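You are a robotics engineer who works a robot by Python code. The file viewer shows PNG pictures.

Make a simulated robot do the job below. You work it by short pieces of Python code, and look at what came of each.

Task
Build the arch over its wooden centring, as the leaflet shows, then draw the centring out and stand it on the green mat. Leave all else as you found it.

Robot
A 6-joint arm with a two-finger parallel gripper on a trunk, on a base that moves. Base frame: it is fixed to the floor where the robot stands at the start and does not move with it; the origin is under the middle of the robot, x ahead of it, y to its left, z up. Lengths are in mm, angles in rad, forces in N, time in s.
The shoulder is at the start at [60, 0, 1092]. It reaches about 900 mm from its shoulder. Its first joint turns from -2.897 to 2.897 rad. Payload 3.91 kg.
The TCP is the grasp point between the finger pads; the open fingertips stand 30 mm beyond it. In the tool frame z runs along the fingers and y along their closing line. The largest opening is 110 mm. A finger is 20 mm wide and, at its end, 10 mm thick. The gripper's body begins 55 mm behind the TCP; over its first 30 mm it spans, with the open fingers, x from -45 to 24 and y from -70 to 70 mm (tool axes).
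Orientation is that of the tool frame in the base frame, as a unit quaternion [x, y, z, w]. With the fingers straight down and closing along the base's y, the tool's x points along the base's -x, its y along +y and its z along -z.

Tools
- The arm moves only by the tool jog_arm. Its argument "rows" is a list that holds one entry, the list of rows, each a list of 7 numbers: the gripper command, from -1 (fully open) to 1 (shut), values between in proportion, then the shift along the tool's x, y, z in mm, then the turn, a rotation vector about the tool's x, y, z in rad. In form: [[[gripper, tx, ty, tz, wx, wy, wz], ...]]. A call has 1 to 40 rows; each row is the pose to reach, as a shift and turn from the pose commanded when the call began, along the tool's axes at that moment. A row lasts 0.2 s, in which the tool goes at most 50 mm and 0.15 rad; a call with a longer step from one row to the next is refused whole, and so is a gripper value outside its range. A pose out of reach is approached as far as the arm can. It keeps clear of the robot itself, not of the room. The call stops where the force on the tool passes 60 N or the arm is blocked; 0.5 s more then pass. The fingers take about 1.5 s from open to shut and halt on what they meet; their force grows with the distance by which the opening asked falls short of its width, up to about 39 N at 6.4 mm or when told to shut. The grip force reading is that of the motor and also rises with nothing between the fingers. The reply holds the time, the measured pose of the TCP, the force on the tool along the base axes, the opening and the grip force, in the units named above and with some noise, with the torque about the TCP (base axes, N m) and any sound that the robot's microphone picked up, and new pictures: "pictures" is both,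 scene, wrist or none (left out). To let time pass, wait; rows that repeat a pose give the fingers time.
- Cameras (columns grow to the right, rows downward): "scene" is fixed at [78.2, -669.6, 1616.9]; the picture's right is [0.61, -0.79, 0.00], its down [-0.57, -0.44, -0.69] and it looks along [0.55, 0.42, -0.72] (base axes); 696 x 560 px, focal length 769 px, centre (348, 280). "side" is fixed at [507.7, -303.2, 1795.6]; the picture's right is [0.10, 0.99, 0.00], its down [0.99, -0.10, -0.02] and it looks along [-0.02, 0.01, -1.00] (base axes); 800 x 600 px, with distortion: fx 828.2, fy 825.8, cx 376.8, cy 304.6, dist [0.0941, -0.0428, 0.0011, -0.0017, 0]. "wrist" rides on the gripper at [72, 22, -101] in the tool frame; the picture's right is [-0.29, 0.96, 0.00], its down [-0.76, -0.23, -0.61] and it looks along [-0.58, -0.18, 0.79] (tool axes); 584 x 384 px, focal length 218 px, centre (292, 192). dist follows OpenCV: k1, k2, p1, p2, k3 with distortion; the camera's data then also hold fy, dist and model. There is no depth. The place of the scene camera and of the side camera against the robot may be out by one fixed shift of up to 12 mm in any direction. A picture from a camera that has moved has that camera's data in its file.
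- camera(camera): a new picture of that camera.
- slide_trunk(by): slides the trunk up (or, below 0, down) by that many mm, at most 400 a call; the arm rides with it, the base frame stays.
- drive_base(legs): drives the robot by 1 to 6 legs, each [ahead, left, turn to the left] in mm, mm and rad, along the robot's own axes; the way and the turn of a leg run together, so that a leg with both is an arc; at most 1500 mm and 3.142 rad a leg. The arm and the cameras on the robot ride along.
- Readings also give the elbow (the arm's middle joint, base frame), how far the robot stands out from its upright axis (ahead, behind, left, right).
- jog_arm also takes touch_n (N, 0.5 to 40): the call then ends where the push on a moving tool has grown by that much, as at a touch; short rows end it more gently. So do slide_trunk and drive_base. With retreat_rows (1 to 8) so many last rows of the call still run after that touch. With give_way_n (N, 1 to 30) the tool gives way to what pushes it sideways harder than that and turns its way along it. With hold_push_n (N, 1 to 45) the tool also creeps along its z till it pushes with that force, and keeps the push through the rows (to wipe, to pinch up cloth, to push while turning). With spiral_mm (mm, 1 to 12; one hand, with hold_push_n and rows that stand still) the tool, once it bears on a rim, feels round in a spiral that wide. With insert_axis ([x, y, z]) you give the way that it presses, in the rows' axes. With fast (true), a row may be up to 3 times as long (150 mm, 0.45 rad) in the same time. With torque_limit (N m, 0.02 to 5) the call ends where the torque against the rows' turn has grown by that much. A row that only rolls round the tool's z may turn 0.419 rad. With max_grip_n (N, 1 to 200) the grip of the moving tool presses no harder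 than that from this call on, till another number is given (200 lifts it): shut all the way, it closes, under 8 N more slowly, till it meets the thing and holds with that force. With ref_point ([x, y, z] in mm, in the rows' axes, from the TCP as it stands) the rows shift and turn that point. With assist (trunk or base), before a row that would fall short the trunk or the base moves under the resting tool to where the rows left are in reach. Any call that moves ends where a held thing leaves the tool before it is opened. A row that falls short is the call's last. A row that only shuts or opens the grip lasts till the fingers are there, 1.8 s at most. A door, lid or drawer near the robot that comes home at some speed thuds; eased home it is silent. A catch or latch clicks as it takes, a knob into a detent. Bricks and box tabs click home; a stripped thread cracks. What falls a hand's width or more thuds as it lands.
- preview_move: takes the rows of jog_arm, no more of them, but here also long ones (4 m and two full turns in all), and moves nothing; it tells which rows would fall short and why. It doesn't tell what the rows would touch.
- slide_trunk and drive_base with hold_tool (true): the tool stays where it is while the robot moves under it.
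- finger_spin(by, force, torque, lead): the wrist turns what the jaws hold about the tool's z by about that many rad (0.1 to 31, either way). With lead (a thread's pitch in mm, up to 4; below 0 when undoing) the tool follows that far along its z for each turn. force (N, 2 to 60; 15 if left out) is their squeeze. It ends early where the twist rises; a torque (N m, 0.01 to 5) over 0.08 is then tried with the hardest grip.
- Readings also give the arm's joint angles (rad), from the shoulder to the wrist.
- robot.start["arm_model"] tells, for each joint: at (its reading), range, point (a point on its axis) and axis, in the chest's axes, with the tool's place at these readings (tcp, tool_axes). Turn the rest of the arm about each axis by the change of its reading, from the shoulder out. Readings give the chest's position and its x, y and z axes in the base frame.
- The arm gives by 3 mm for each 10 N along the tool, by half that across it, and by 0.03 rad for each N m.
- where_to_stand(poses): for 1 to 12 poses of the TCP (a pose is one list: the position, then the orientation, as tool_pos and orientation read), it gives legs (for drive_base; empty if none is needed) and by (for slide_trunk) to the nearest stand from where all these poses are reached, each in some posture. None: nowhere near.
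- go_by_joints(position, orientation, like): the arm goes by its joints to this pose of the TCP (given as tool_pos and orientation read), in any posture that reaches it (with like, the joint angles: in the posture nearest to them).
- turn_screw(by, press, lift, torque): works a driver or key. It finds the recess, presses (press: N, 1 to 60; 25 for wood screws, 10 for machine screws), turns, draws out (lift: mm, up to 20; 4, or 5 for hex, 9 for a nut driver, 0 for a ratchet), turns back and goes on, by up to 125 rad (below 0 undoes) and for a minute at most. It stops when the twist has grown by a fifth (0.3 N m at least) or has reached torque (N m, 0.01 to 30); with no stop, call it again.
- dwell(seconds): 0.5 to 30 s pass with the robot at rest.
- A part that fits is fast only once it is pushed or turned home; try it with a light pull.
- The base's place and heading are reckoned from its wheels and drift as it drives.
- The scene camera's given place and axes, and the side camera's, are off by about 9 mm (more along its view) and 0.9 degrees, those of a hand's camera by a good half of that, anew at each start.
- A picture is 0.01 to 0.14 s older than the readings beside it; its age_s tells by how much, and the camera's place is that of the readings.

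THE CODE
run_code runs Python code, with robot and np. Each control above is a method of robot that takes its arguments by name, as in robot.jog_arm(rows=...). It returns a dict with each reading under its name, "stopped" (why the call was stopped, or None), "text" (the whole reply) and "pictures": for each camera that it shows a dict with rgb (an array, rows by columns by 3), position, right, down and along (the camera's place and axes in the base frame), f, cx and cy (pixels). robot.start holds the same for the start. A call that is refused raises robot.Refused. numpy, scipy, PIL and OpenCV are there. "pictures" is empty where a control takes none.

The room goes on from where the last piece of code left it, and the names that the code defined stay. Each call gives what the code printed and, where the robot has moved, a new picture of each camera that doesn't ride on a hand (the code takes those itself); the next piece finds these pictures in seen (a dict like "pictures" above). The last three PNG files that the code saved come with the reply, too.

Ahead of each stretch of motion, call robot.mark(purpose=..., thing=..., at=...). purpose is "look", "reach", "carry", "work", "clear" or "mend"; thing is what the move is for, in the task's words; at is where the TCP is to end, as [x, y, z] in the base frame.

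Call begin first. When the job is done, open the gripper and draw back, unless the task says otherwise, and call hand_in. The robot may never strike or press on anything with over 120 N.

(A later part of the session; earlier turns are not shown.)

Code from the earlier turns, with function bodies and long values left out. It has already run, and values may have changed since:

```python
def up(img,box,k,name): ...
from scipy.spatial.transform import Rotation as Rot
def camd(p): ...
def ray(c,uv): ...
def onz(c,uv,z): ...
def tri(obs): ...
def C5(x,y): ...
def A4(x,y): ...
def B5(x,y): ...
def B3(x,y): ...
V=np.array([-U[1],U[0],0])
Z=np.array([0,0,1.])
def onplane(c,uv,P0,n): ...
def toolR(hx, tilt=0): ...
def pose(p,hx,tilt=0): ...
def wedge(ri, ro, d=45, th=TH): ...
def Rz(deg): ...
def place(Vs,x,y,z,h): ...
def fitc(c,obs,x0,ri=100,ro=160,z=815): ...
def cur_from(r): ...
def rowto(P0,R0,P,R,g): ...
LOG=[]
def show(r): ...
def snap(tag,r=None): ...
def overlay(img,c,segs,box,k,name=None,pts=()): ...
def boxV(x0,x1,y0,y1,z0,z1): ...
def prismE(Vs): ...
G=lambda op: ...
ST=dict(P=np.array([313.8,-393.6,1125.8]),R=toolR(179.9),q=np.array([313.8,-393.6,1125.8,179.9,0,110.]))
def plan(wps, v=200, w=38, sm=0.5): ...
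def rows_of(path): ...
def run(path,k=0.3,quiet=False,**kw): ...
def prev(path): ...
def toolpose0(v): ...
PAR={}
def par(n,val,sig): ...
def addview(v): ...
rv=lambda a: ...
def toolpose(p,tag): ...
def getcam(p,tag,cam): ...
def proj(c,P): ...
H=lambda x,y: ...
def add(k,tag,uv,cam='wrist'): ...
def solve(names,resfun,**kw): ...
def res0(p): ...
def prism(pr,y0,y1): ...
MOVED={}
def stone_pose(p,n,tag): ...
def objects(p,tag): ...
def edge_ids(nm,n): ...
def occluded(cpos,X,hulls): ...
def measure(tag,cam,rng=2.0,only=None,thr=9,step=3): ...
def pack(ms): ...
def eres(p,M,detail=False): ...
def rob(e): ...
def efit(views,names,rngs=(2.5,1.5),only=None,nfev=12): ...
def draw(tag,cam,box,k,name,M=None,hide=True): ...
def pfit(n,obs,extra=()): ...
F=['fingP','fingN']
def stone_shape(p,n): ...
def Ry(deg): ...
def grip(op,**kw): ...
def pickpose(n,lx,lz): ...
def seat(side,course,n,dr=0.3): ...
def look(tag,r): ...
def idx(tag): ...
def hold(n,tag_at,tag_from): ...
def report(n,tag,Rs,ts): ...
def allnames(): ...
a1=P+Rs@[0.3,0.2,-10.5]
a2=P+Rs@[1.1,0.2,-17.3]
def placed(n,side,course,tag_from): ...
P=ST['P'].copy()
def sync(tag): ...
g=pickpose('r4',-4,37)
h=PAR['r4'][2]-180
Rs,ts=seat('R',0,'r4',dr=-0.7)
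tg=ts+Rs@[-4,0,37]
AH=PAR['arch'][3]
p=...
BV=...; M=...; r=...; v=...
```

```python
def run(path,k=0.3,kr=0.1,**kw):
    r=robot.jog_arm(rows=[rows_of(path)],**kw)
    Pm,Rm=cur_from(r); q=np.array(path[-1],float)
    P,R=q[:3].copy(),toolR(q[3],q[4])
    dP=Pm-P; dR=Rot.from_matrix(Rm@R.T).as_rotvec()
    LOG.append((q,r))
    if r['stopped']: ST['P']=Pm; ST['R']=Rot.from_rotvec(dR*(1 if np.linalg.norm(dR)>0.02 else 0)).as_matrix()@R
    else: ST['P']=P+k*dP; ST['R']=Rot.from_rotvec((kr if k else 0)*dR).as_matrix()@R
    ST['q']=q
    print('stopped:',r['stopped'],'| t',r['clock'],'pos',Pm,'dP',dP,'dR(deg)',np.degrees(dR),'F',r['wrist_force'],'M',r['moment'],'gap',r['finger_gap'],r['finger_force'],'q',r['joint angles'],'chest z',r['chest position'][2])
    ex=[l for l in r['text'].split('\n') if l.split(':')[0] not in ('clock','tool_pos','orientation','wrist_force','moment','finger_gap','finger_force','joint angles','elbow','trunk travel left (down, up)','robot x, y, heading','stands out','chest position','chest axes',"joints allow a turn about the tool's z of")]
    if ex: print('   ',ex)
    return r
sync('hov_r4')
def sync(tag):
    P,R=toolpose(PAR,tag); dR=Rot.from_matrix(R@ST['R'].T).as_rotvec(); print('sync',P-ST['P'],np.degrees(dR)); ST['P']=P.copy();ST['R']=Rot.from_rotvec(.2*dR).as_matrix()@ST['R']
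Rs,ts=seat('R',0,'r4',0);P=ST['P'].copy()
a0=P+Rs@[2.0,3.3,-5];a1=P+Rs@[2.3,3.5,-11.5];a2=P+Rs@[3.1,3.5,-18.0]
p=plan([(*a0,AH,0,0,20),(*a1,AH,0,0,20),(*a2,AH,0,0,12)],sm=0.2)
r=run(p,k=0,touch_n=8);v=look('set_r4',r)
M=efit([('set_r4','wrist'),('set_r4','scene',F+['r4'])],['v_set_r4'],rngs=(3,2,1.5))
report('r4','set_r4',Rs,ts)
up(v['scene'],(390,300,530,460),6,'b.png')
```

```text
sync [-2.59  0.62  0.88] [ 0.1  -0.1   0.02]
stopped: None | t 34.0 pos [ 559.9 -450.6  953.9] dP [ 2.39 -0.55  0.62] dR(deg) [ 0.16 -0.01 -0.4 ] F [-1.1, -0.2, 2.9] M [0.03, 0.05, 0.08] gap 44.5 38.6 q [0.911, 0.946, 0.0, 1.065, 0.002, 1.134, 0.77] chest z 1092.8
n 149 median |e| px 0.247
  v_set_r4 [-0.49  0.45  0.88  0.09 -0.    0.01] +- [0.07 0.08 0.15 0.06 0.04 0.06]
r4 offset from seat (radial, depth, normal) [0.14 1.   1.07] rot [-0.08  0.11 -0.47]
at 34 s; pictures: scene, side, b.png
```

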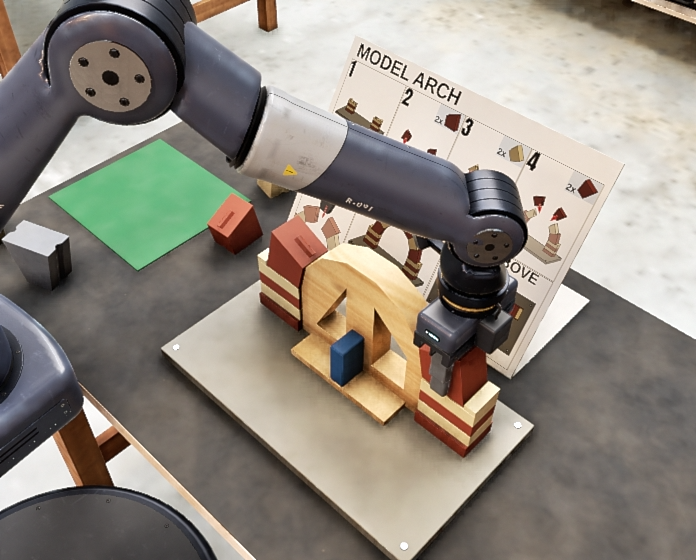

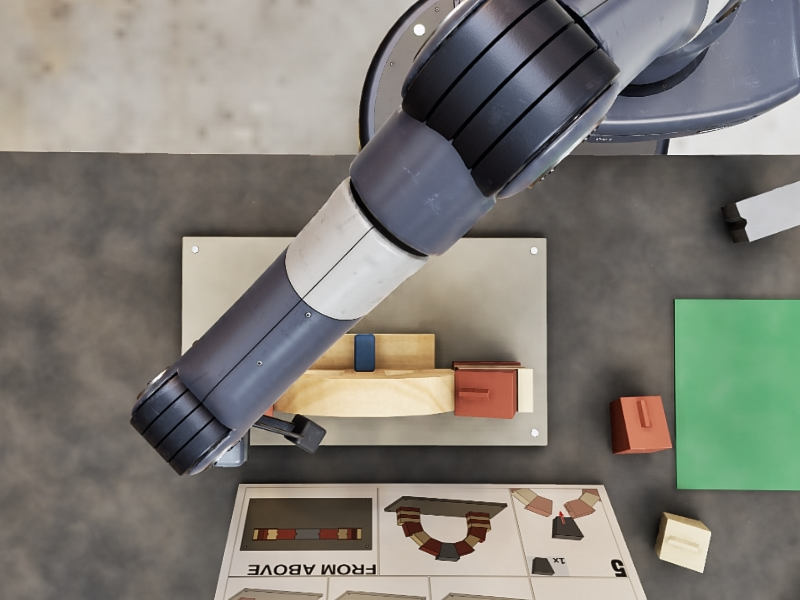

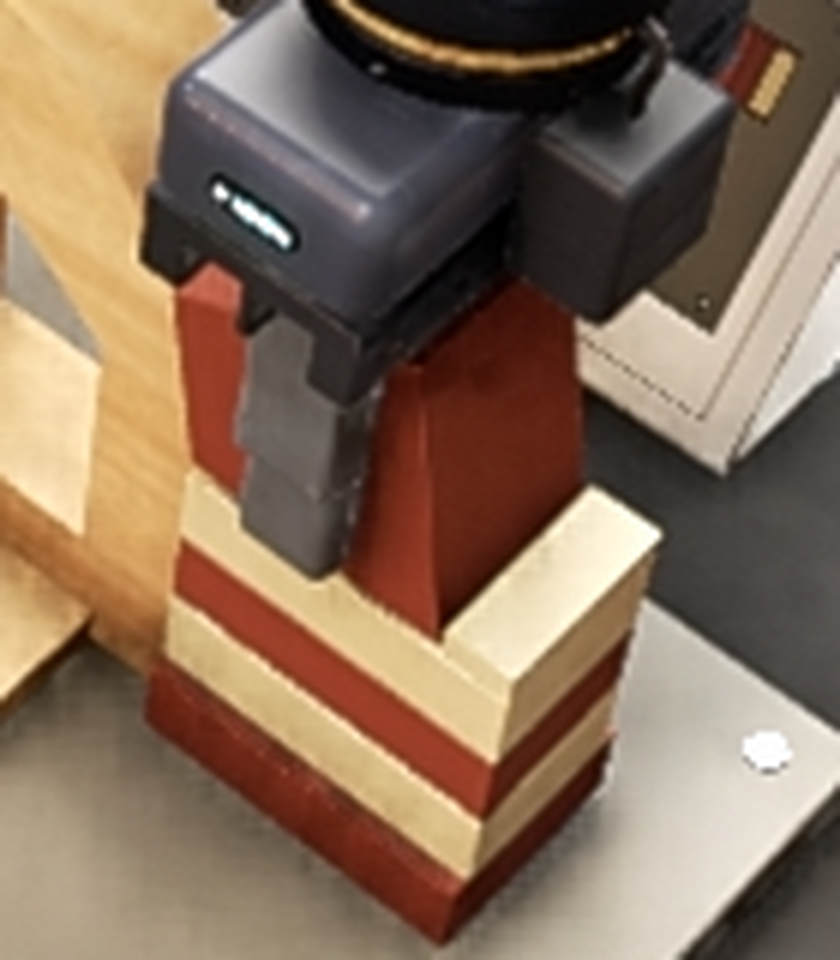

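```python
P=ST['P'].copy()
robot.mark(purpose='clear',thing='second red stone',at=[P[0],P[1],P[2]+120])
r=grip(66)
g=pickpose('c1',-3,37);h=PAR['c1'][2];tl=13;zt_=toolR(h,tl)[:,2]
p=plan([(P[0],P[1],P[2]+125,AH,0,66,160),(620,-170,1080,78,5,66),(700,15,1010,h,tl,66),(*(g-78*zt_),h,tl,66,150)])
if 'every row' in prev(p):
    robot.mark(purpose='reach',thing='first cream stone',at=list(g))
    r=run(p);v=look('above_c1',r);placed('r4','R',0,'above_c1')
    BV+=[('above_c1','wrist'),('above_c1','scene',F+['r4']),('above_c1','side',['r4'])]
    M=efit(BV[-3:],['v_above_c1','s_r4'],rngs=(3,2,1.5))
    draw('above_c1','wrist',(0,0,584,300),2,'a.png',M)
```

```text
grip: None [559.1, -449.5, 952.3] F [0.1, 0.9, 0.0] M [0.01, -0.04, -0.03] gap 66.6 0.0
23 rows: every row is in reach
stopped: None | t 40.4 pos [791.1  28.7 930.2] dP [ 3.9  -2.15 -2.19] dR(deg) [ 0.01  0.2  -0.37] F [-0.3, 0.0, 0.6] M [-0.01, -0.03, 0.0] gap 66.6 0.1 q [-0.122, 1.065, 0.0, 0.925, -0.211, 1.264, 2.112] chest z 1091.0
n 388 median |e| px 0.248
  v_above_c1 [ 1.13 -0.72 -0.65  0.01 -0.   -0.05] +- [0.09 0.16 0.19 0.06 0.04 0.03]
  s_r4 [ 0.44  0.56  0.67  0.25 -0.24 -0.08] +- [0.21 0.12 0.19 0.15 0.23 0.17]
at 40 s; pictures: scene, side, a.png
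```

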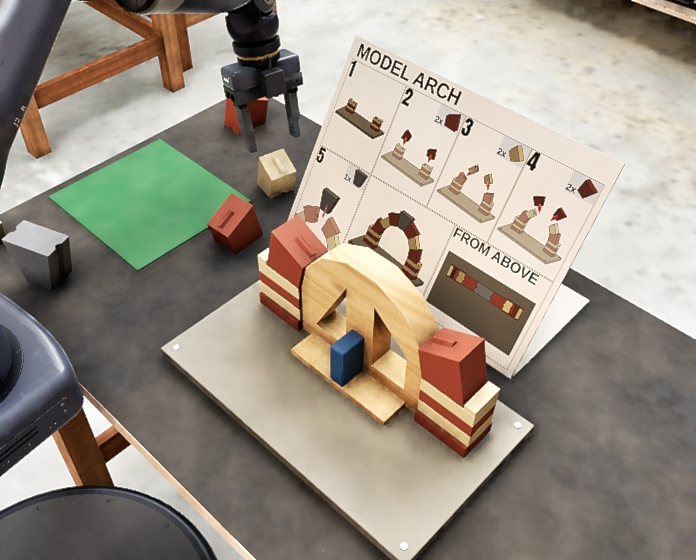

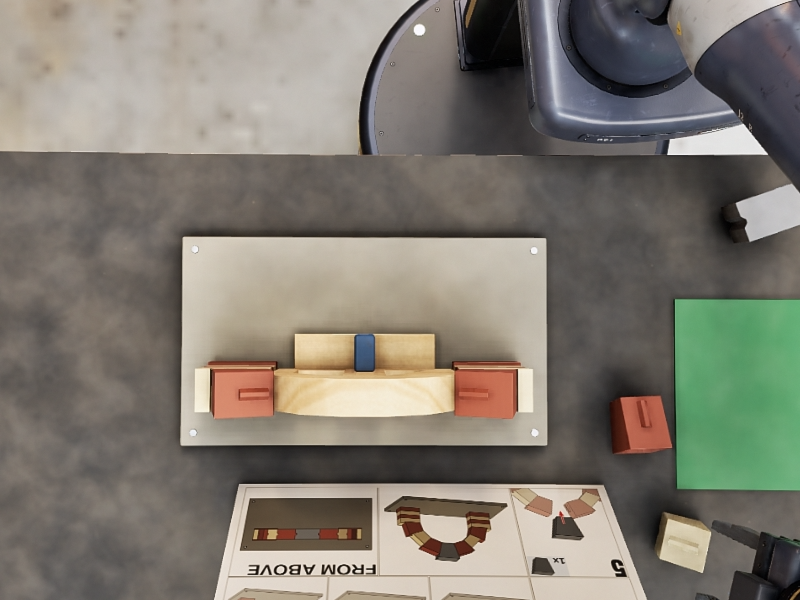

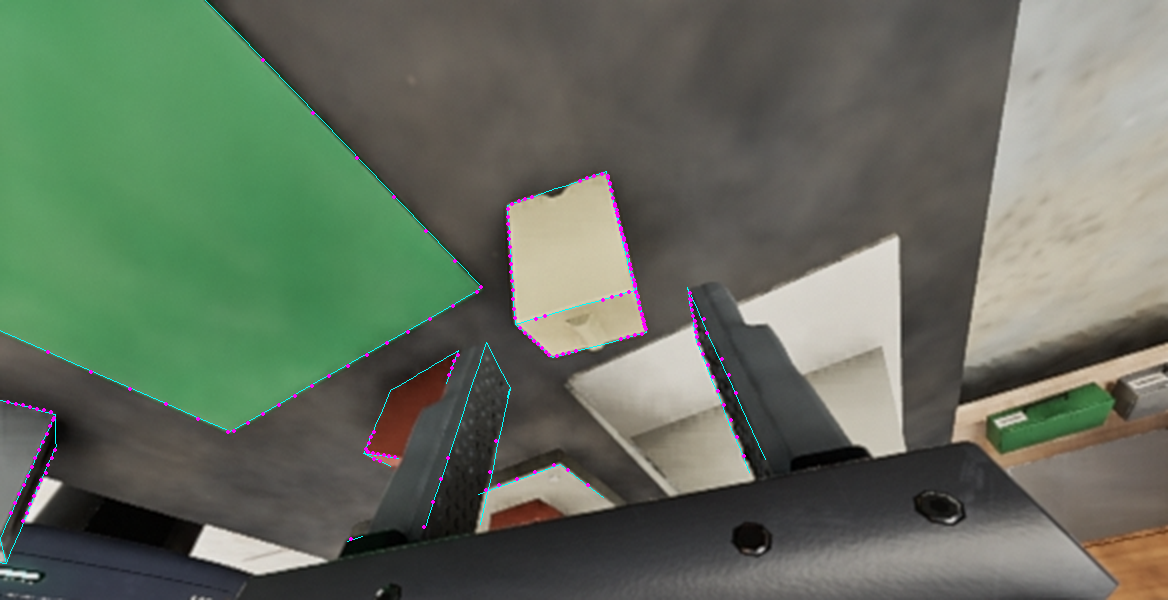

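```python
ST['R']=Rz(-0.25)@ST['R'];sync('above_c1')
KF=dict(C=np.diag([.5**2]*3+[np.radians(.1)**2]*3))
def skew(a): return np.array([[0,-a[2],a[1]],[a[2],0,-a[0]],[-a[1],a[0],0]])
def kf_upd(Pm,Rm,sp,sr):
    z=np.concatenate([Pm-ST['P'],Rot.from_matrix(Rm@ST['R'].T).as_rotvec()]);C=KF['C']
    K=C@np.linalg.inv(C+np.diag([sp**2]*3+[np.radians(sr)**2]*3));x=K@z;KF['C']=(np.eye(6)-K)@C
    ST['P']=ST['P']+x[:3];ST['R']=Rot.from_rotvec(x[3:]).as_matrix()@ST['R'];return z
def run(path,k=1,**kw):
    P0=ST['P'].copy();r=robot.jog_arm(rows=[rows_of(path)],**kw)
    Pm,Rm=cur_from(r); q=np.array(path[-1],float);P,R=q[:3].copy(),toolR(q[3],q[4])
    dP=Pm-P; dR=Rot.from_matrix(Rm@R.T).as_rotvec();LOG.append((q,r))
    A=np.eye(6);A[:3,3:]=-skew(P-P0);L=np.linalg.norm(P-P0)
    KF['C']=A@KF['C']@A.T+np.diag([(.2+L*.002)**2]*3+[np.radians(.02)**2]*3)
    ST['P'],ST['R'],ST['q']=P,R,q
    if r['stopped']:
        ST['P']=Pm;KF['C'][:3,:]=0;KF['C'][:,:3]=0;KF['C'][:3,:3]=np.eye(3)*4
        if np.linalg.norm(dR)>0.02: ST['R']=Rm
    elif k: kf_upd(Pm,Rm,.8,.2)
    print('stopped:',r['stopped'],'| t',r['clock'],'pos',Pm,'dP',dP,'dR(deg)',np.degrees(dR),'F',r['wrist_force'],'M',r['moment'],'gap',r['finger_gap'],r['finger_force'],'q',r['joint angles'],'chest z',r['chest position'][2])
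    ex=[l for l in r['text'].split('\n') if l.split(':')[0] not in ('clock','tool_pos','orientation','wrist_force','moment','finger_gap','finger_force','joint angles','elbow','trunk travel left (down, up)','robot x, y, heading','stands out','chest position','chest axes',"joints allow a turn about the tool's z of")]
    if ex: print('   ',ex)
    return r
def sync(tag):
    P,R=toolpose(PAR,tag); z=kf_upd(P,R,.25,.25); print('sync',z[:3],np.degrees(z[3:]),'left',P-ST['P'])
g=pickpose('c1',-3,37);h=PAR['c1'][2];tl=13;zt_=toolR(h,tl)[:,2]
robot.mark(purpose='reach',thing='first cream stone',at=list(g))
r=run(plan([(*(g-58*zt_),h,tl,66,100),(*g,h,tl,66,90)]));v=look('at_c1',r)
assert not r['stopped']
M=efit([('at_c1','wrist'),('at_c1','scene',F)],['v_at_c1'],rngs=(3,2,1.5));sync('at_c1')
r=grip(0)
def local_tcp(n,tag):
    R,t=stone_pose(PAR,n,tag);l=R.T@(toolpose(PAR,tag)[0]-t);print('tcp in stone',l);l[1]=0;return l
Rs,ts=seat('L',1,'c1',0);tg=ts+Rs@local_tcp('c1','at_c1');tp=tl-180/7;hv=tg+Rs@[4,0,15]
robot.mark(purpose='carry',thing='first cream stone',at=list(tg))
p=plan([(g[0]-5,g[1]+8,g[2]+100,h,tl,0,140),(680,-10,1050,76,3,0),(*(tg+Rs@[22,0,45]),AH,tp,0),(*hv,AH,tp,0,80)])
if 'every row' in prev(p) and 40<r['finger_gap']<47:
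    r=run(p);v=look('hov_c1',r)
    hold('c1','at_c1','hov_c1')
    NV=[('hov_c1','wrist'),('hov_c1','scene',F+['c1'])];BV+=[('at_c1','wrist')]+NV
    M=efit(NV,['v_hov_c1','h_c1'],rngs=(3,2,1.5))
    report('c1','hov_c1',Rs,ts)
    draw('hov_c1','wrist',(80,0,500,300),3,'a.png',M);draw('hov_c1','scene',(250,150,390,320),7,'b.png',M)
```

```text
sync [ 3.45 -1.83 -2.19] [ 0.05  0.14 -0.15]
stopped: None | t 42.1 pos [781.1  16.5 857.2] dP [-0.25  2.19  0.81] dR(deg) [-0.35 -0.01  0.14] F [0.2, -0.8, -0.8] M [0.03, 0.0, 0.01] gap 66.6 0.1 q [-0.105, 1.157, 0.0, 0.99, -0.237, 1.103, 2.131] chest z 1091.0
n 157 median |e| px 0.288
  v_at_c1 [ 1.1  -0.35  0.53  0.07 -0.16 -0.12] +- [0.09 0.12 0.11 0.07 0.05 0.04]
sync [1.12 0.28 1.48] [-0.27 -0.22 -0.02] left [0.23 0.06 0.31]
grip: None [781.0, 16.6, 857.5] F [0.4, 0.1, -0.5] M [0.01, -0.02, -0.04] gap 44.4 39.1
tcp in stone [-1.67 -0.62 38.78]
18 rows: every row is in reach
stopped: None | t 48.0 pos [ 581.6 -234.7 1017.5] dP [ 0.84 -0.41 -0.3 ] dR(deg) [-0.29 -0.19 -0.05] F [-0.8, 0.4, 0.3] M [0.0, -0.01, 0.0] gap 44.4 39.1 q [0.651, 0.6, 0.0, 1.487, 0.202, 1.175, 0.935] chest z 1091.4
n 218 median |e| px 0.139
  v_hov_c1 [-0.91  0.05 -0.   -0.    0.03 -0.06] +- [0.1  0.1  0.22 0.05 0.05 0.05]
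  h_c1 [-0.41  0.08  0.2   0.08  0.01  0.06] +- [0.11 0.07 0.13 0.17 0.16 0.18]
c1 offset from seat (radial, depth, normal) [ 2.65  0.04 14.66] rot [-0.14  0.01 -0.16]
at 48 s; pictures: scene, side, a.png, b.png
```

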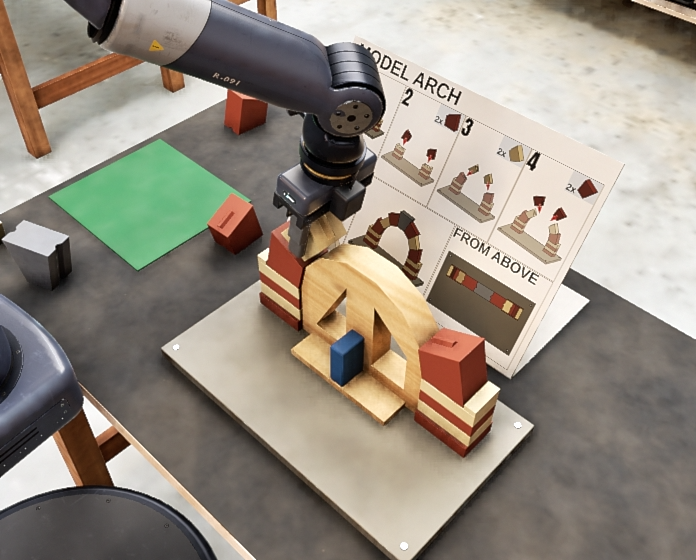

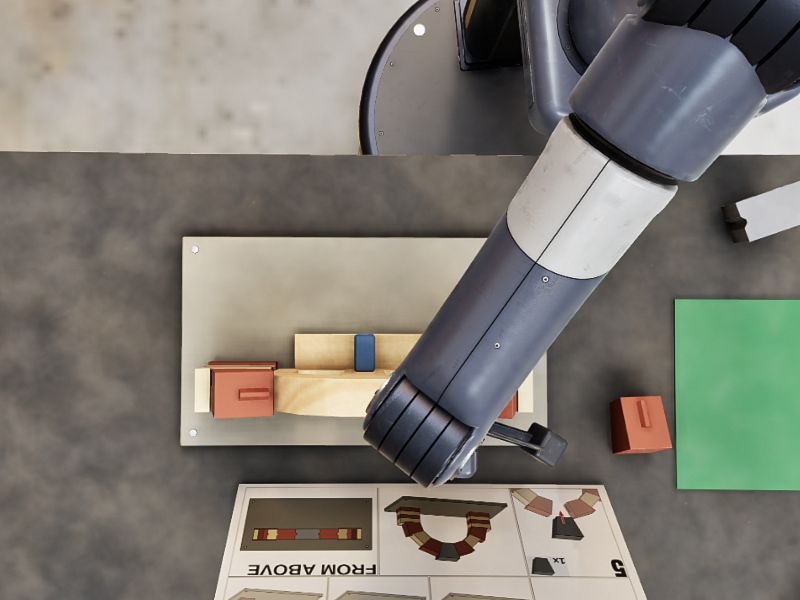

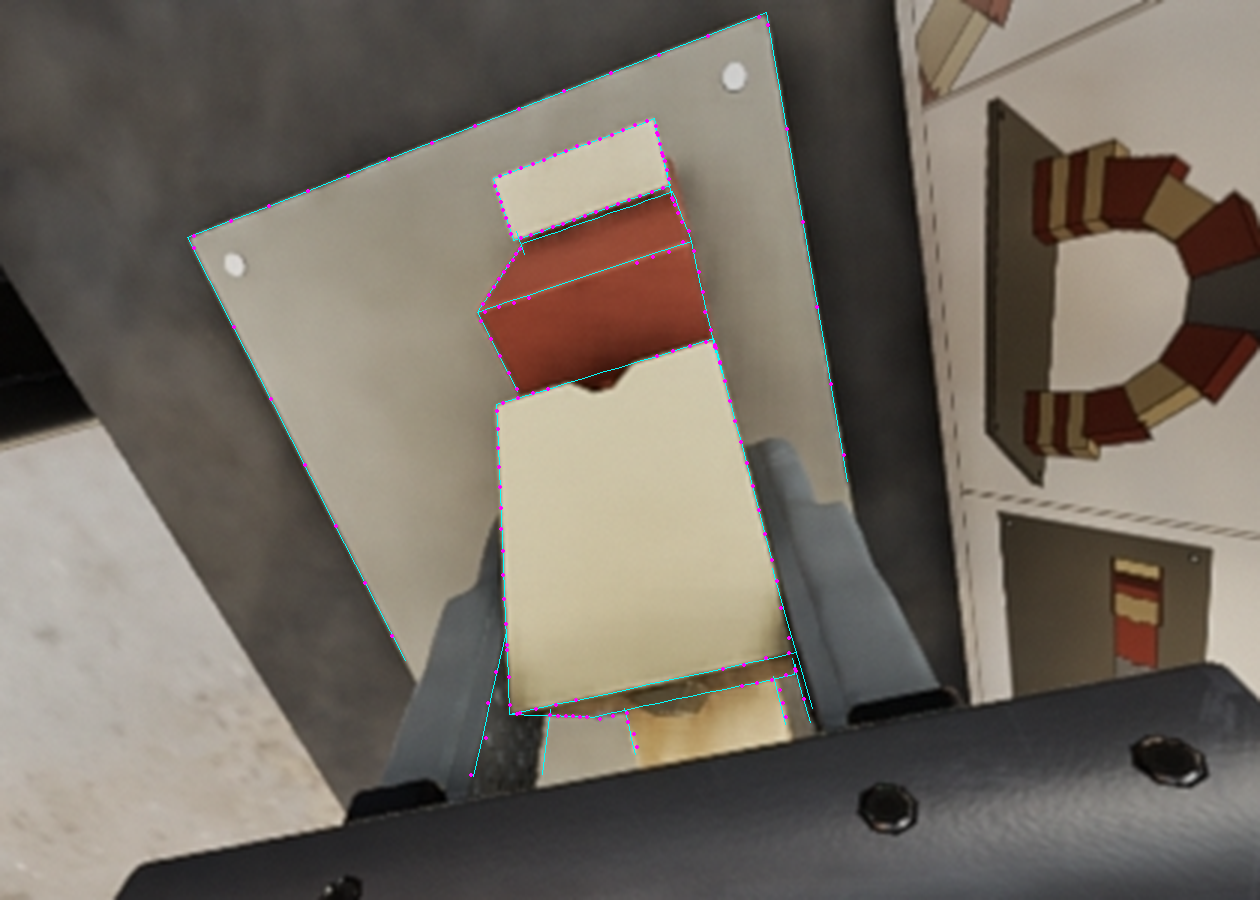

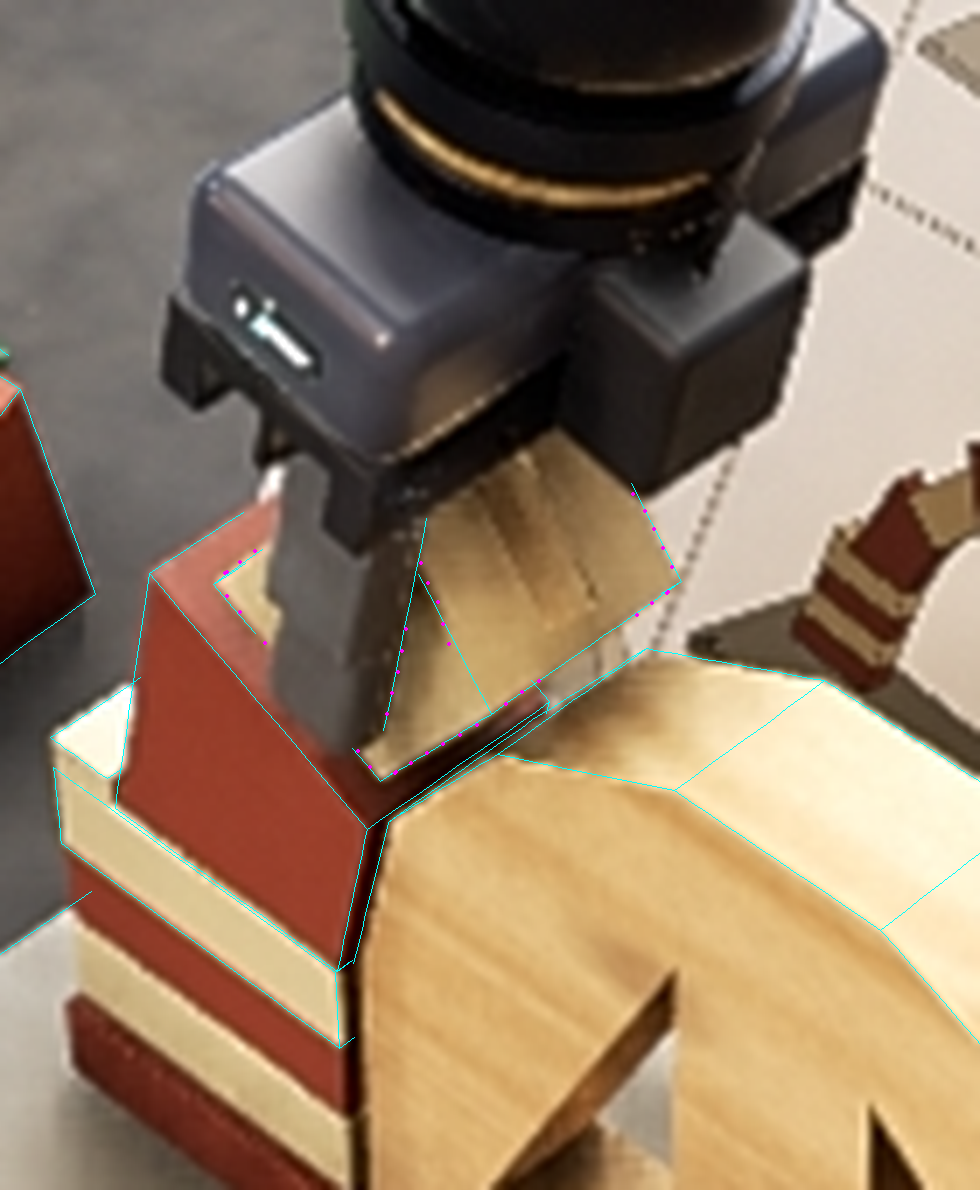

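```python
sync('hov_c1');P=ST['P'].copy()
a1=P+Rs@[-2.2,0.1,-10];a2=P+Rs@[-2.7,0.1,-15.5]
p=plan([(*a1,AH,tp,0,22),(*a2,AH,tp,0,12)],sm=0.2)
r=run(p,k=0,touch_n=6);v=look('set_c1',r)
M=efit([('set_c1','wrist'),('set_c1','scene',F+['c1'])],['v_set_c1'],rngs=(3,2,1.5))
report('c1','set_c1',Rs,ts)
up(v['scene'],(250,170,390,320),6,'b.png')
```

```text
sync [-0.78 -0.45 -0.46] [-0.23 -0.09 -0.18] left [-0.1  -0.07 -0.06]
stopped: None | t 49.4 pos [ 579.8 -231.  1003.3] dP [-1.13 -0.39  1.19] dR(deg) [-0.29 -0.19 -0.05] F [0.4, 0.4, -0.1] M [0.0, 0.03, 0.02] gap 44.4 39.0 q [0.644, 0.614, 0.0, 1.511, 0.208, 1.136, 0.934] chest z 1091.4
n 218 median |e| px 0.13
  v_set_c1 [ 0.23  0.16  0.97 -0.01  0.03 -0.08] +- [0.08 0.09 0.19 0.04 0.05 0.05]
c1 offset from seat (radial, depth, normal) [1.17 1.14 1.29] rot [-0.17  0.01 -0.16]
at 49 s; pictures: scene, side, b.png
```

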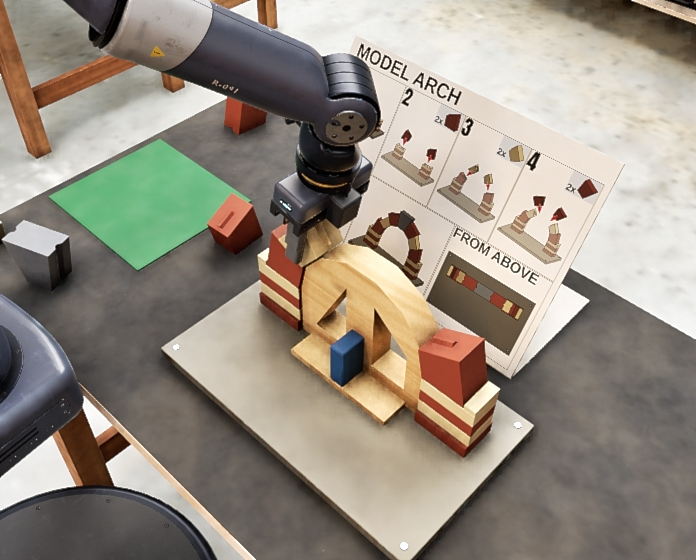

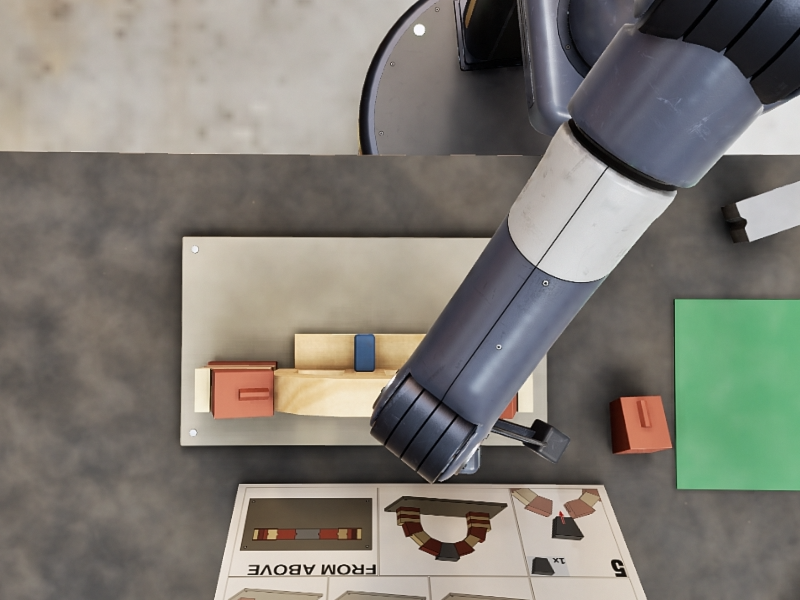

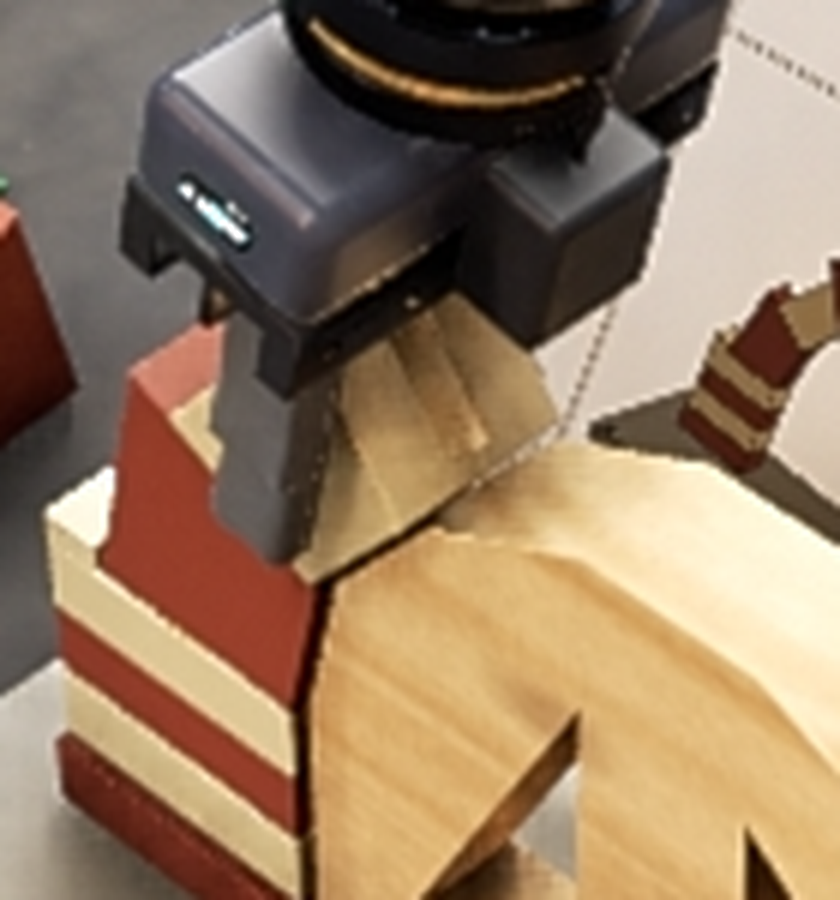

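```python
P=ST['P'].copy()
p=plan([(*(P+Rs@[-1.2,-1.3,-1.5]),AH,tp,0,12)],sm=0.2)
r=run(p,k=0,touch_n=6);v=look('set2_c1',r)
M=efit([('set2_c1','wrist'),('set2_c1','scene',F+['c1'])],['v_set2_c1'],rngs=(3,2,1.5))
report('c1','set2_c1',Rs,ts)
```

```text
stopped: None | t 50.0 pos [ 582.4 -231.4 1002.1] dP [ 0.22 -0.22  1.86] dR(deg) [-0.29 -0.19 -0.05] F [-0.5, 0.2, -0.6] M [-0.01, -0.06, -0.03] gap 44.4 38.7 q [0.644, 0.62, 0.0, 1.51, 0.208, 1.133, 0.934] chest z 1091.4
n 220 median |e| px 0.149
  v_set2_c1 [-1.15  0.19  0.55 -0.04  0.01 -0.06] +- [0.08 0.09 0.18 0.04 0.05 0.05]
c1 offset from seat (radial, depth, normal) [ 0.11  0.21 -0.06] rot [-0.14 -0.   -0.13]
at 50 s; pictures: scene, side
```

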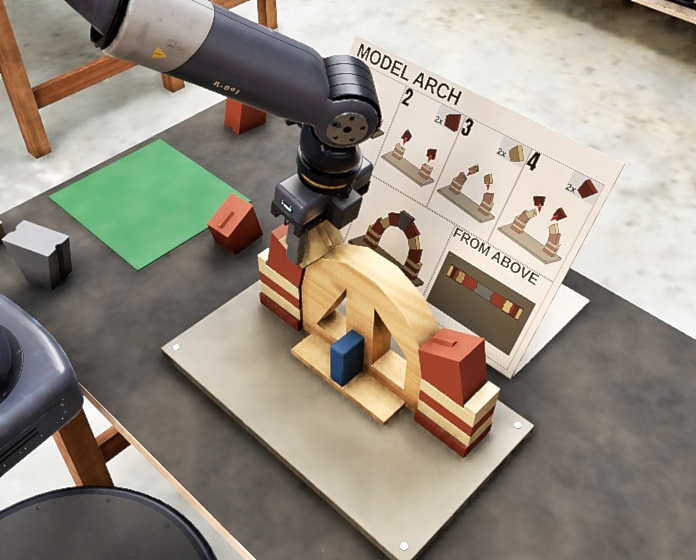

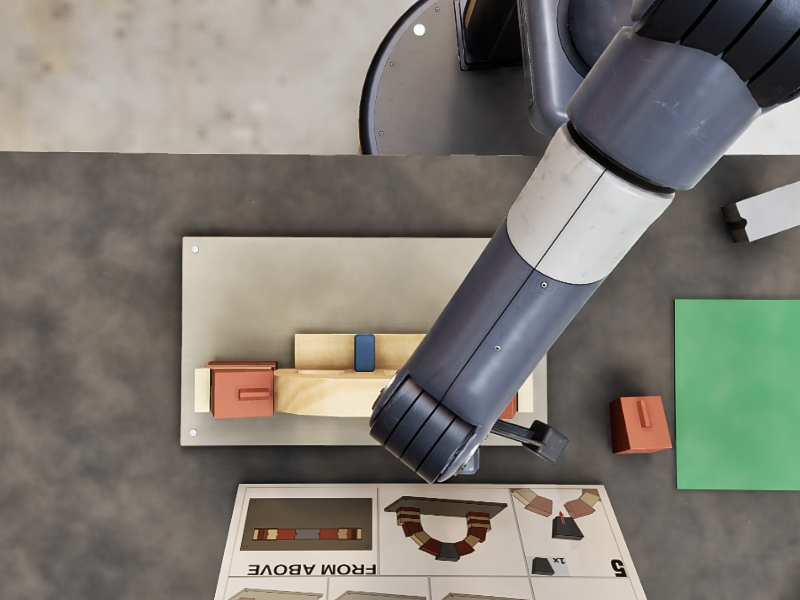

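```python
P=ST['P'].copy();zt_=toolR(AH,tp)[:,2]
robot.mark(purpose='clear',thing='first cream stone',at=list(P+[0,0,75]))
r=grip(66)
g=pickpose('c2',-3,37);h=PAR['c2'][2];tl=13;zt_=toolR(h,tl)[:,2]
p=plan([(*(P+75*Z+10*V),AH,tp,66,150),(540,50,1050,83,0,66),(*(g-130*zt_),h,tl,66),(*(g-78*zt_),h,tl,66,150)])
if 'every row' in prev(p):
    robot.mark(purpose='reach',thing='second cream stone',at=list(g))
    r=run(p);v=look('above_c2',r);placed('c1','L',1,'above_c2')
    BV+=[('above_c2','wrist'),('above_c2','scene',['c1','r1']),('above_c2','side',['c1','r1'])]
    M=efit(BV[-3:],['v_above_c2','s_c1','c2'],rngs=(3,2,1.5))
    draw('above_c2','wrist',(0,0,584,300),2,'a.png',M);draw('above_c2','scene',(240,170,520,460),4,'b.png',M)
```

```text
grip: None [582.0, -231.9, 1000.7] F [0.4, 0.2, 0.0] M [0.01, 0.02, 0.01] gap 66.2 0.1
21 rows: every row is in reach
stopped: None | t 56.1 pos [415.6 287.4 934.3] dP [-2.23 -0.88  1.91] dR(deg) [-0.19 -0.04  0.07] F [-0.3, 0.5, -0.1] M [-0.01, -0.02, -0.01] gap 66.2 0.1 q [-1.011, 0.634, 0.0, 1.773, -0.117, 0.948, 2.791] chest z 1091.2
n 430 median |e| px 0.19
  v_above_c2 [ 2.5   0.71 -0.6   0.14  0.04  0.18] +- [0.17 0.3  0.2  0.05 0.05 0.04]
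  s_c1 [-1.09  0.46  0.67  0.17 -0.27 -0.44] +- [0.16 0.12 0.23 0.17 0.21 0.22]
  c2 [415.74 273.11  81.67] +- [0.16 0.26 0.25]
at 56 s; pictures: scene, side, a.png, b.png
```

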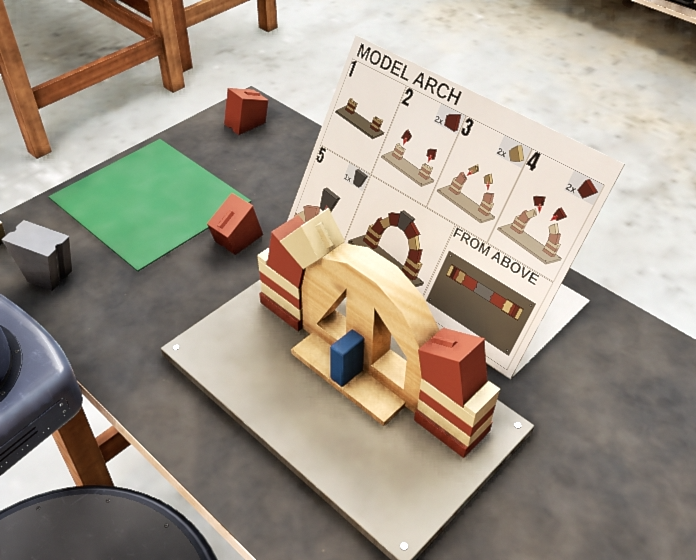

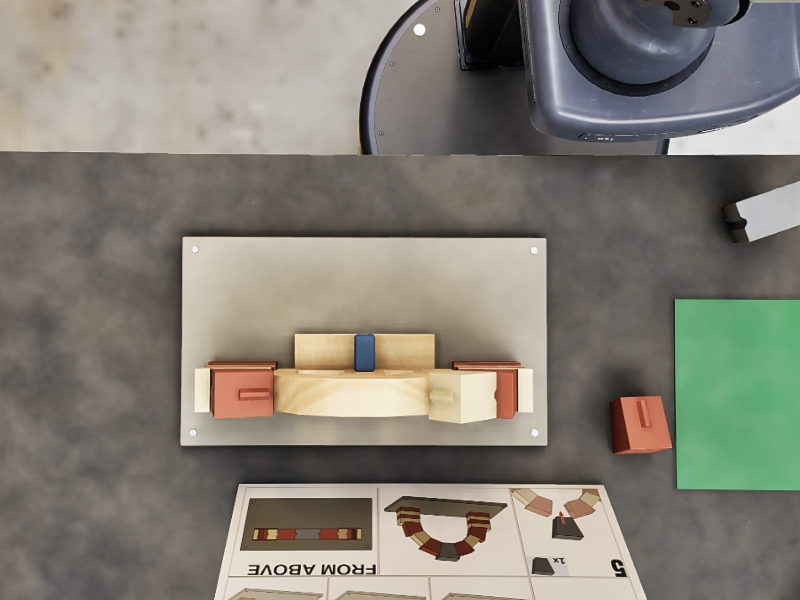

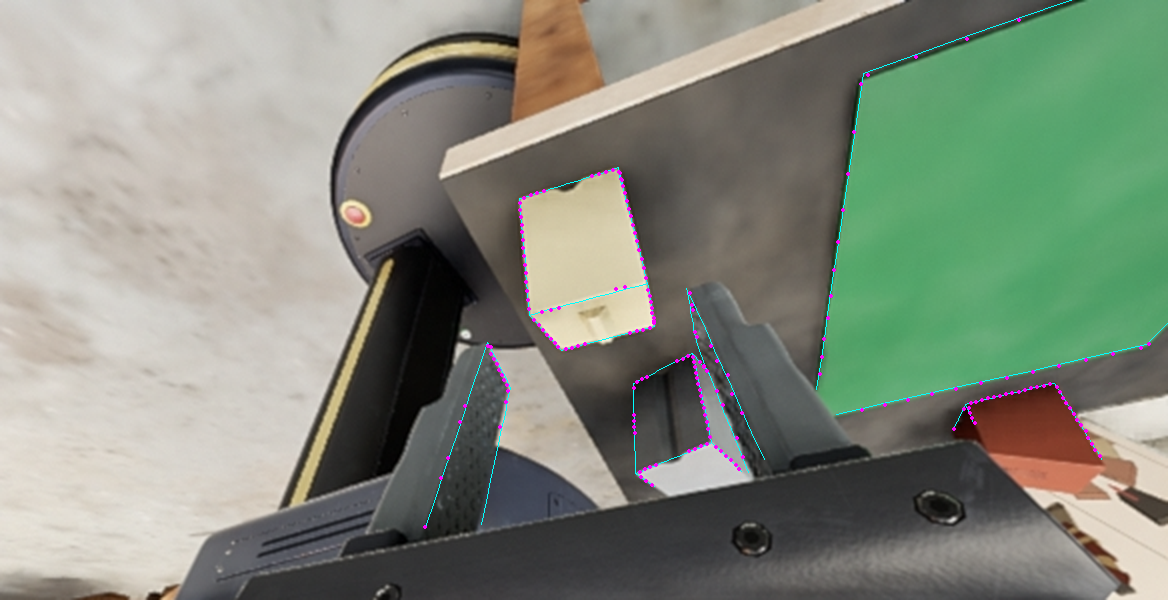

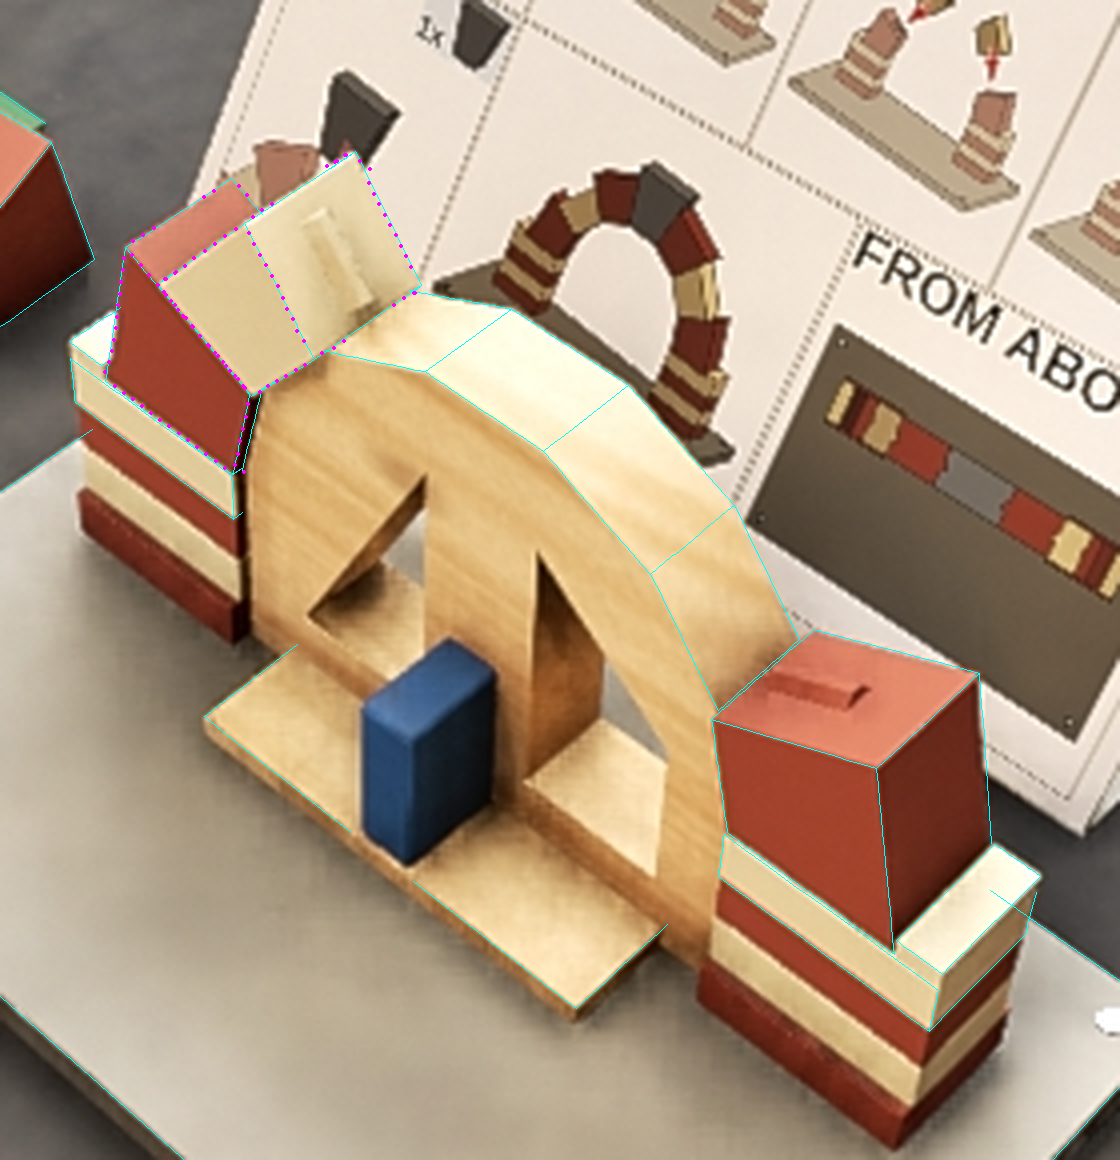

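```python
sync('above_c2')
g=pickpose('c2',-3,36.5);h=PAR['c2'][2];tl=13;zt_=toolR(h,tl)[:,2]
robot.mark(purpose='reach',thing='second cream stone',at=list(g))
r=run(plan([(*(g-58*zt_),h,tl,66,100),(*g,h,tl,66,90)]));v=look('at_c2',r)
assert not r['stopped']
M=efit([('at_c2','wrist')],['v_at_c2'],rngs=(4,3,2,1.5));sync('at_c2')
r=grip(0)
Rs,ts=seat('R',1,'c2',0);tg=ts+Rs@local_tcp('c2','at_c2');tp=tl-180/7;hv=tg+Rs@[4,0,15]
robot.mark(purpose='carry',thing='second cream stone',at=list(tg))
p=plan([(g[0]+2,g[1]+5,g[2]+40,h,tl,0,120),(g[0]+25,g[1]-5,g[2]+130,h+20,10,0),(540,60,1075,160,0,0),(555,-200,1120,218,-7,0),(tg[0],tg[1]-12,1105,AH+180,tp,0),(*(tg+Rs@[16,0,38]),AH+180,tp,0,150),(*hv,AH+180,tp,0,80)])
if 'every row' in prev(p) and 40<r['finger_gap']<47:
    r=run(p);v=look('hov_c2',r)
    hold('c2','at_c2','hov_c2')
    NV=[('hov_c2','wrist'),('hov_c2','scene',F+['c2'])];BV+=[('at_c2','wrist')]+NV
    M=efit(NV,['v_hov_c2','h_c2'],rngs=(3,2,1.5))
    report('c2','hov_c2',Rs,ts)
    draw('hov_c2','wrist',(80,0,500,300),3,'a.png',M);draw('hov_c2','scene',(370,260,510,430),6,'b.png',M)
```

```text
sync [ 1.62  0.73 -0.06] [-0.12 -0.04  0.18] left [ 0.18  0.08 -0.01]
stopped: None | t 58.0 pos [413.5 269.9 856.2] dP [-1.8  -0.24  0.31] dR(deg) [-0.2  -0.09  0.26] F [0.5, -1.0, 0.1] M [0.0, 0.0, -0.04] gap 66.2 0.2 q [-0.99, 0.808, 0.0, 1.829, -0.15, 0.717, 2.824] chest z 1091.2
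n 125 median |e| px 0.314
  v_at_c2 [ 2.33  0.08 -0.02  0.12  0.05  0.04] +- [0.06 0.13 0.1  0.05 0.05 0.05]
sync [1.01 0.27 0.57] [-0.09 -0.03  0.25] left [0.3  0.08 0.17]
grip: None [413.1, 269.7, 856.4] F [0.4, -0.1, 0.3] M [-0.03, 0.0, 0.0] gap 44.3 39.2
tcp in stone [-2.72 -0.57 37.14]
33 rows: would fall short: row 28, 29, 30, 31, 32, 33 (row 28: joint 6 at its end (1 is at the shoulder); short by 4.0 mm and 1.082 rad; another posture of the arm reaches the last pose; with assist the robot looks for a place from which the rows are in reach)
at 59 s; pictures: scene, side
```

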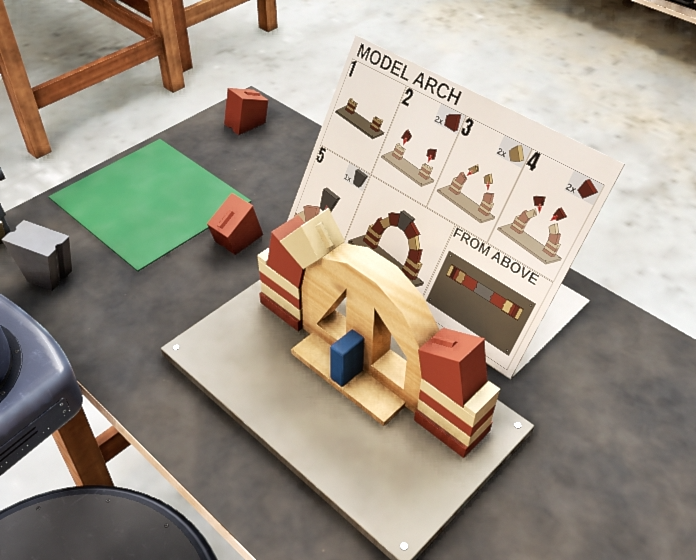

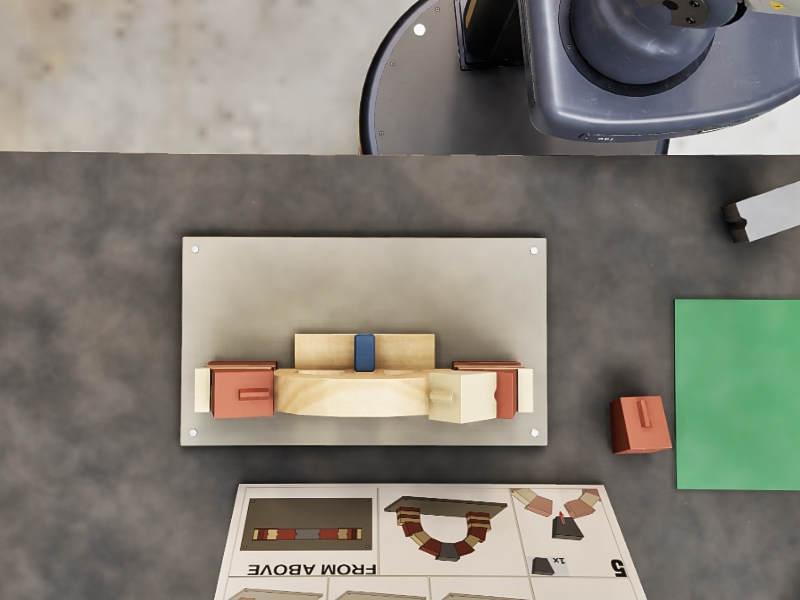

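```python
print(np.array(rows_of(p))[24:30])
def rows_of(path):
    out=[];last=np.zeros(3)
    for q in path:
        row=rowto(ST['P'],ST['R'],q[:3],toolR(q[3],q[4]),G(q[5]));w_=np.array(row[4:]);n=np.linalg.norm(w_)
        if n>1e-6:
            alt=w_*(n-2*np.pi)/n
            if np.linalg.norm(alt-last)<np.linalg.norm(w_-last): w_=alt
        last=w_;out.append(row[:4]+list(map(float,w_)))
    return out
print(np.array(rows_of(p))[24:30]);prev(p)
```

```text
[[   1.   -609.71  226.98 -121.13   -0.07    0.09   -2.82]
 [   1.   -643.99  233.2  -110.73   -0.05    0.06   -2.95]
 [   1.   -676.24  239.12  -99.64   -0.03    0.03   -3.07]
 [   1.   -693.11  242.73  -83.3     0.01    0.      3.14]
 [   1.   -692.28  243.66  -61.04    0.01    0.01    3.11]
 [   1.   -682.41  243.1   -38.      0.01    0.01    3.11]]
[[   1.   -609.71  226.98 -121.13   -0.07    0.09   -2.82]
 [   1.   -643.99  233.2  -110.73   -0.05    0.06   -2.95]
 [   1.   -676.24  239.12  -99.64   -0.03    0.03   -3.07]
 [   1.   -693.11  242.73  -83.3    -0.01   -0.     -3.15]
 [   1.   -692.28  243.66  -61.04   -0.01   -0.01   -3.18]
 [   1.   -682.41  243.1   -38.     -0.01   -0.01   -3.18]]
33 rows: every row is in reach
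at 59 s; pictures: scene, side
```

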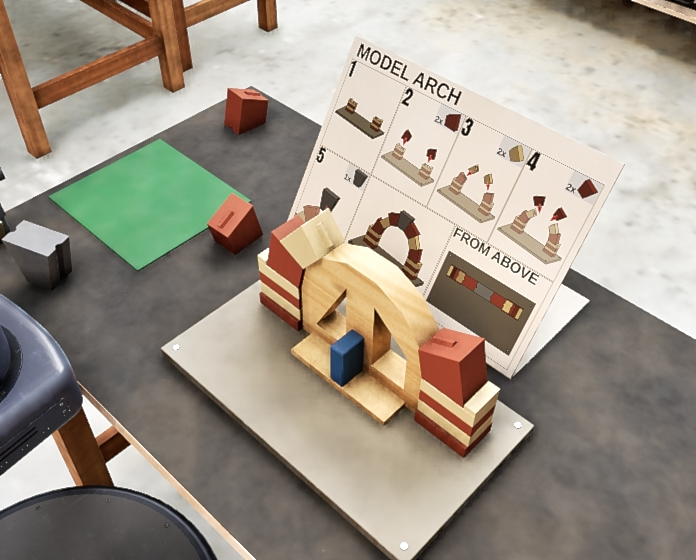

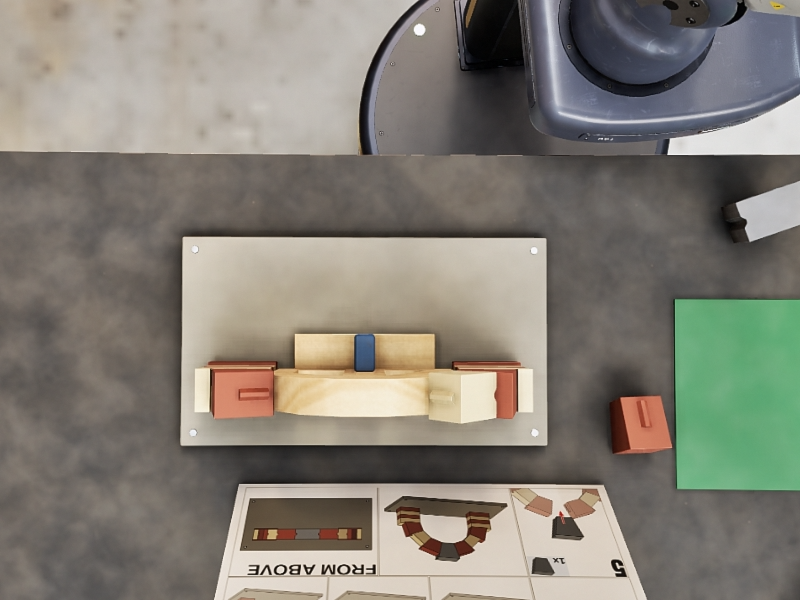

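```python
robot.mark(purpose='carry',thing='second cream stone',at=list(tg))
r=run(p);v=look('hov_c2',r)
hold('c2','at_c2','hov_c2')
NV=[('hov_c2','wrist'),('hov_c2','scene',F+['c2'])];BV+=[('at_c2','wrist')]+NV
M=efit(NV,['v_hov_c2','h_c2'],rngs=(3,2,1.5))
report('c2','hov_c2',Rs,ts)
draw('hov_c2','wrist',(80,0,500,300),3,'a.png',M);draw('hov_c2','scene',(370,260,510,430),6,'b.png',M);
```

```text
stopped: None | t 66.7 pos [ 559.4 -411.6 1014.6] dP [-2.22 -0.32 -1.26] dR(deg) [ 0.12  0.02 -0.19] F [-0.3, -0.5, -0.1] M [0.02, -0.03, 0.03] gap 44.3 39.1 q [0.803, 0.721, 0.0, 1.29, -0.201, 1.0, -2.166] chest z 1090.6
n 250 median |e| px 0.184
  v_hov_c2 [-1.48 -0.47  0.27  0.04  0.04 -0.1 ] +- [0.11 0.08 0.21 0.04 0.05 0.05]
  h_c2 [ 0.19 -0.03 -0.29  0.07 -0.04  0.2 ] +- [0.11 0.08 0.14 0.17 0.16 0.18]
c2 offset from seat (radial, depth, normal) [ 5.39 -3.38 14.06] rot [-0.22  0.12 -0.39]
at 67 s; pictures: scene, side, a.png, b.png
```

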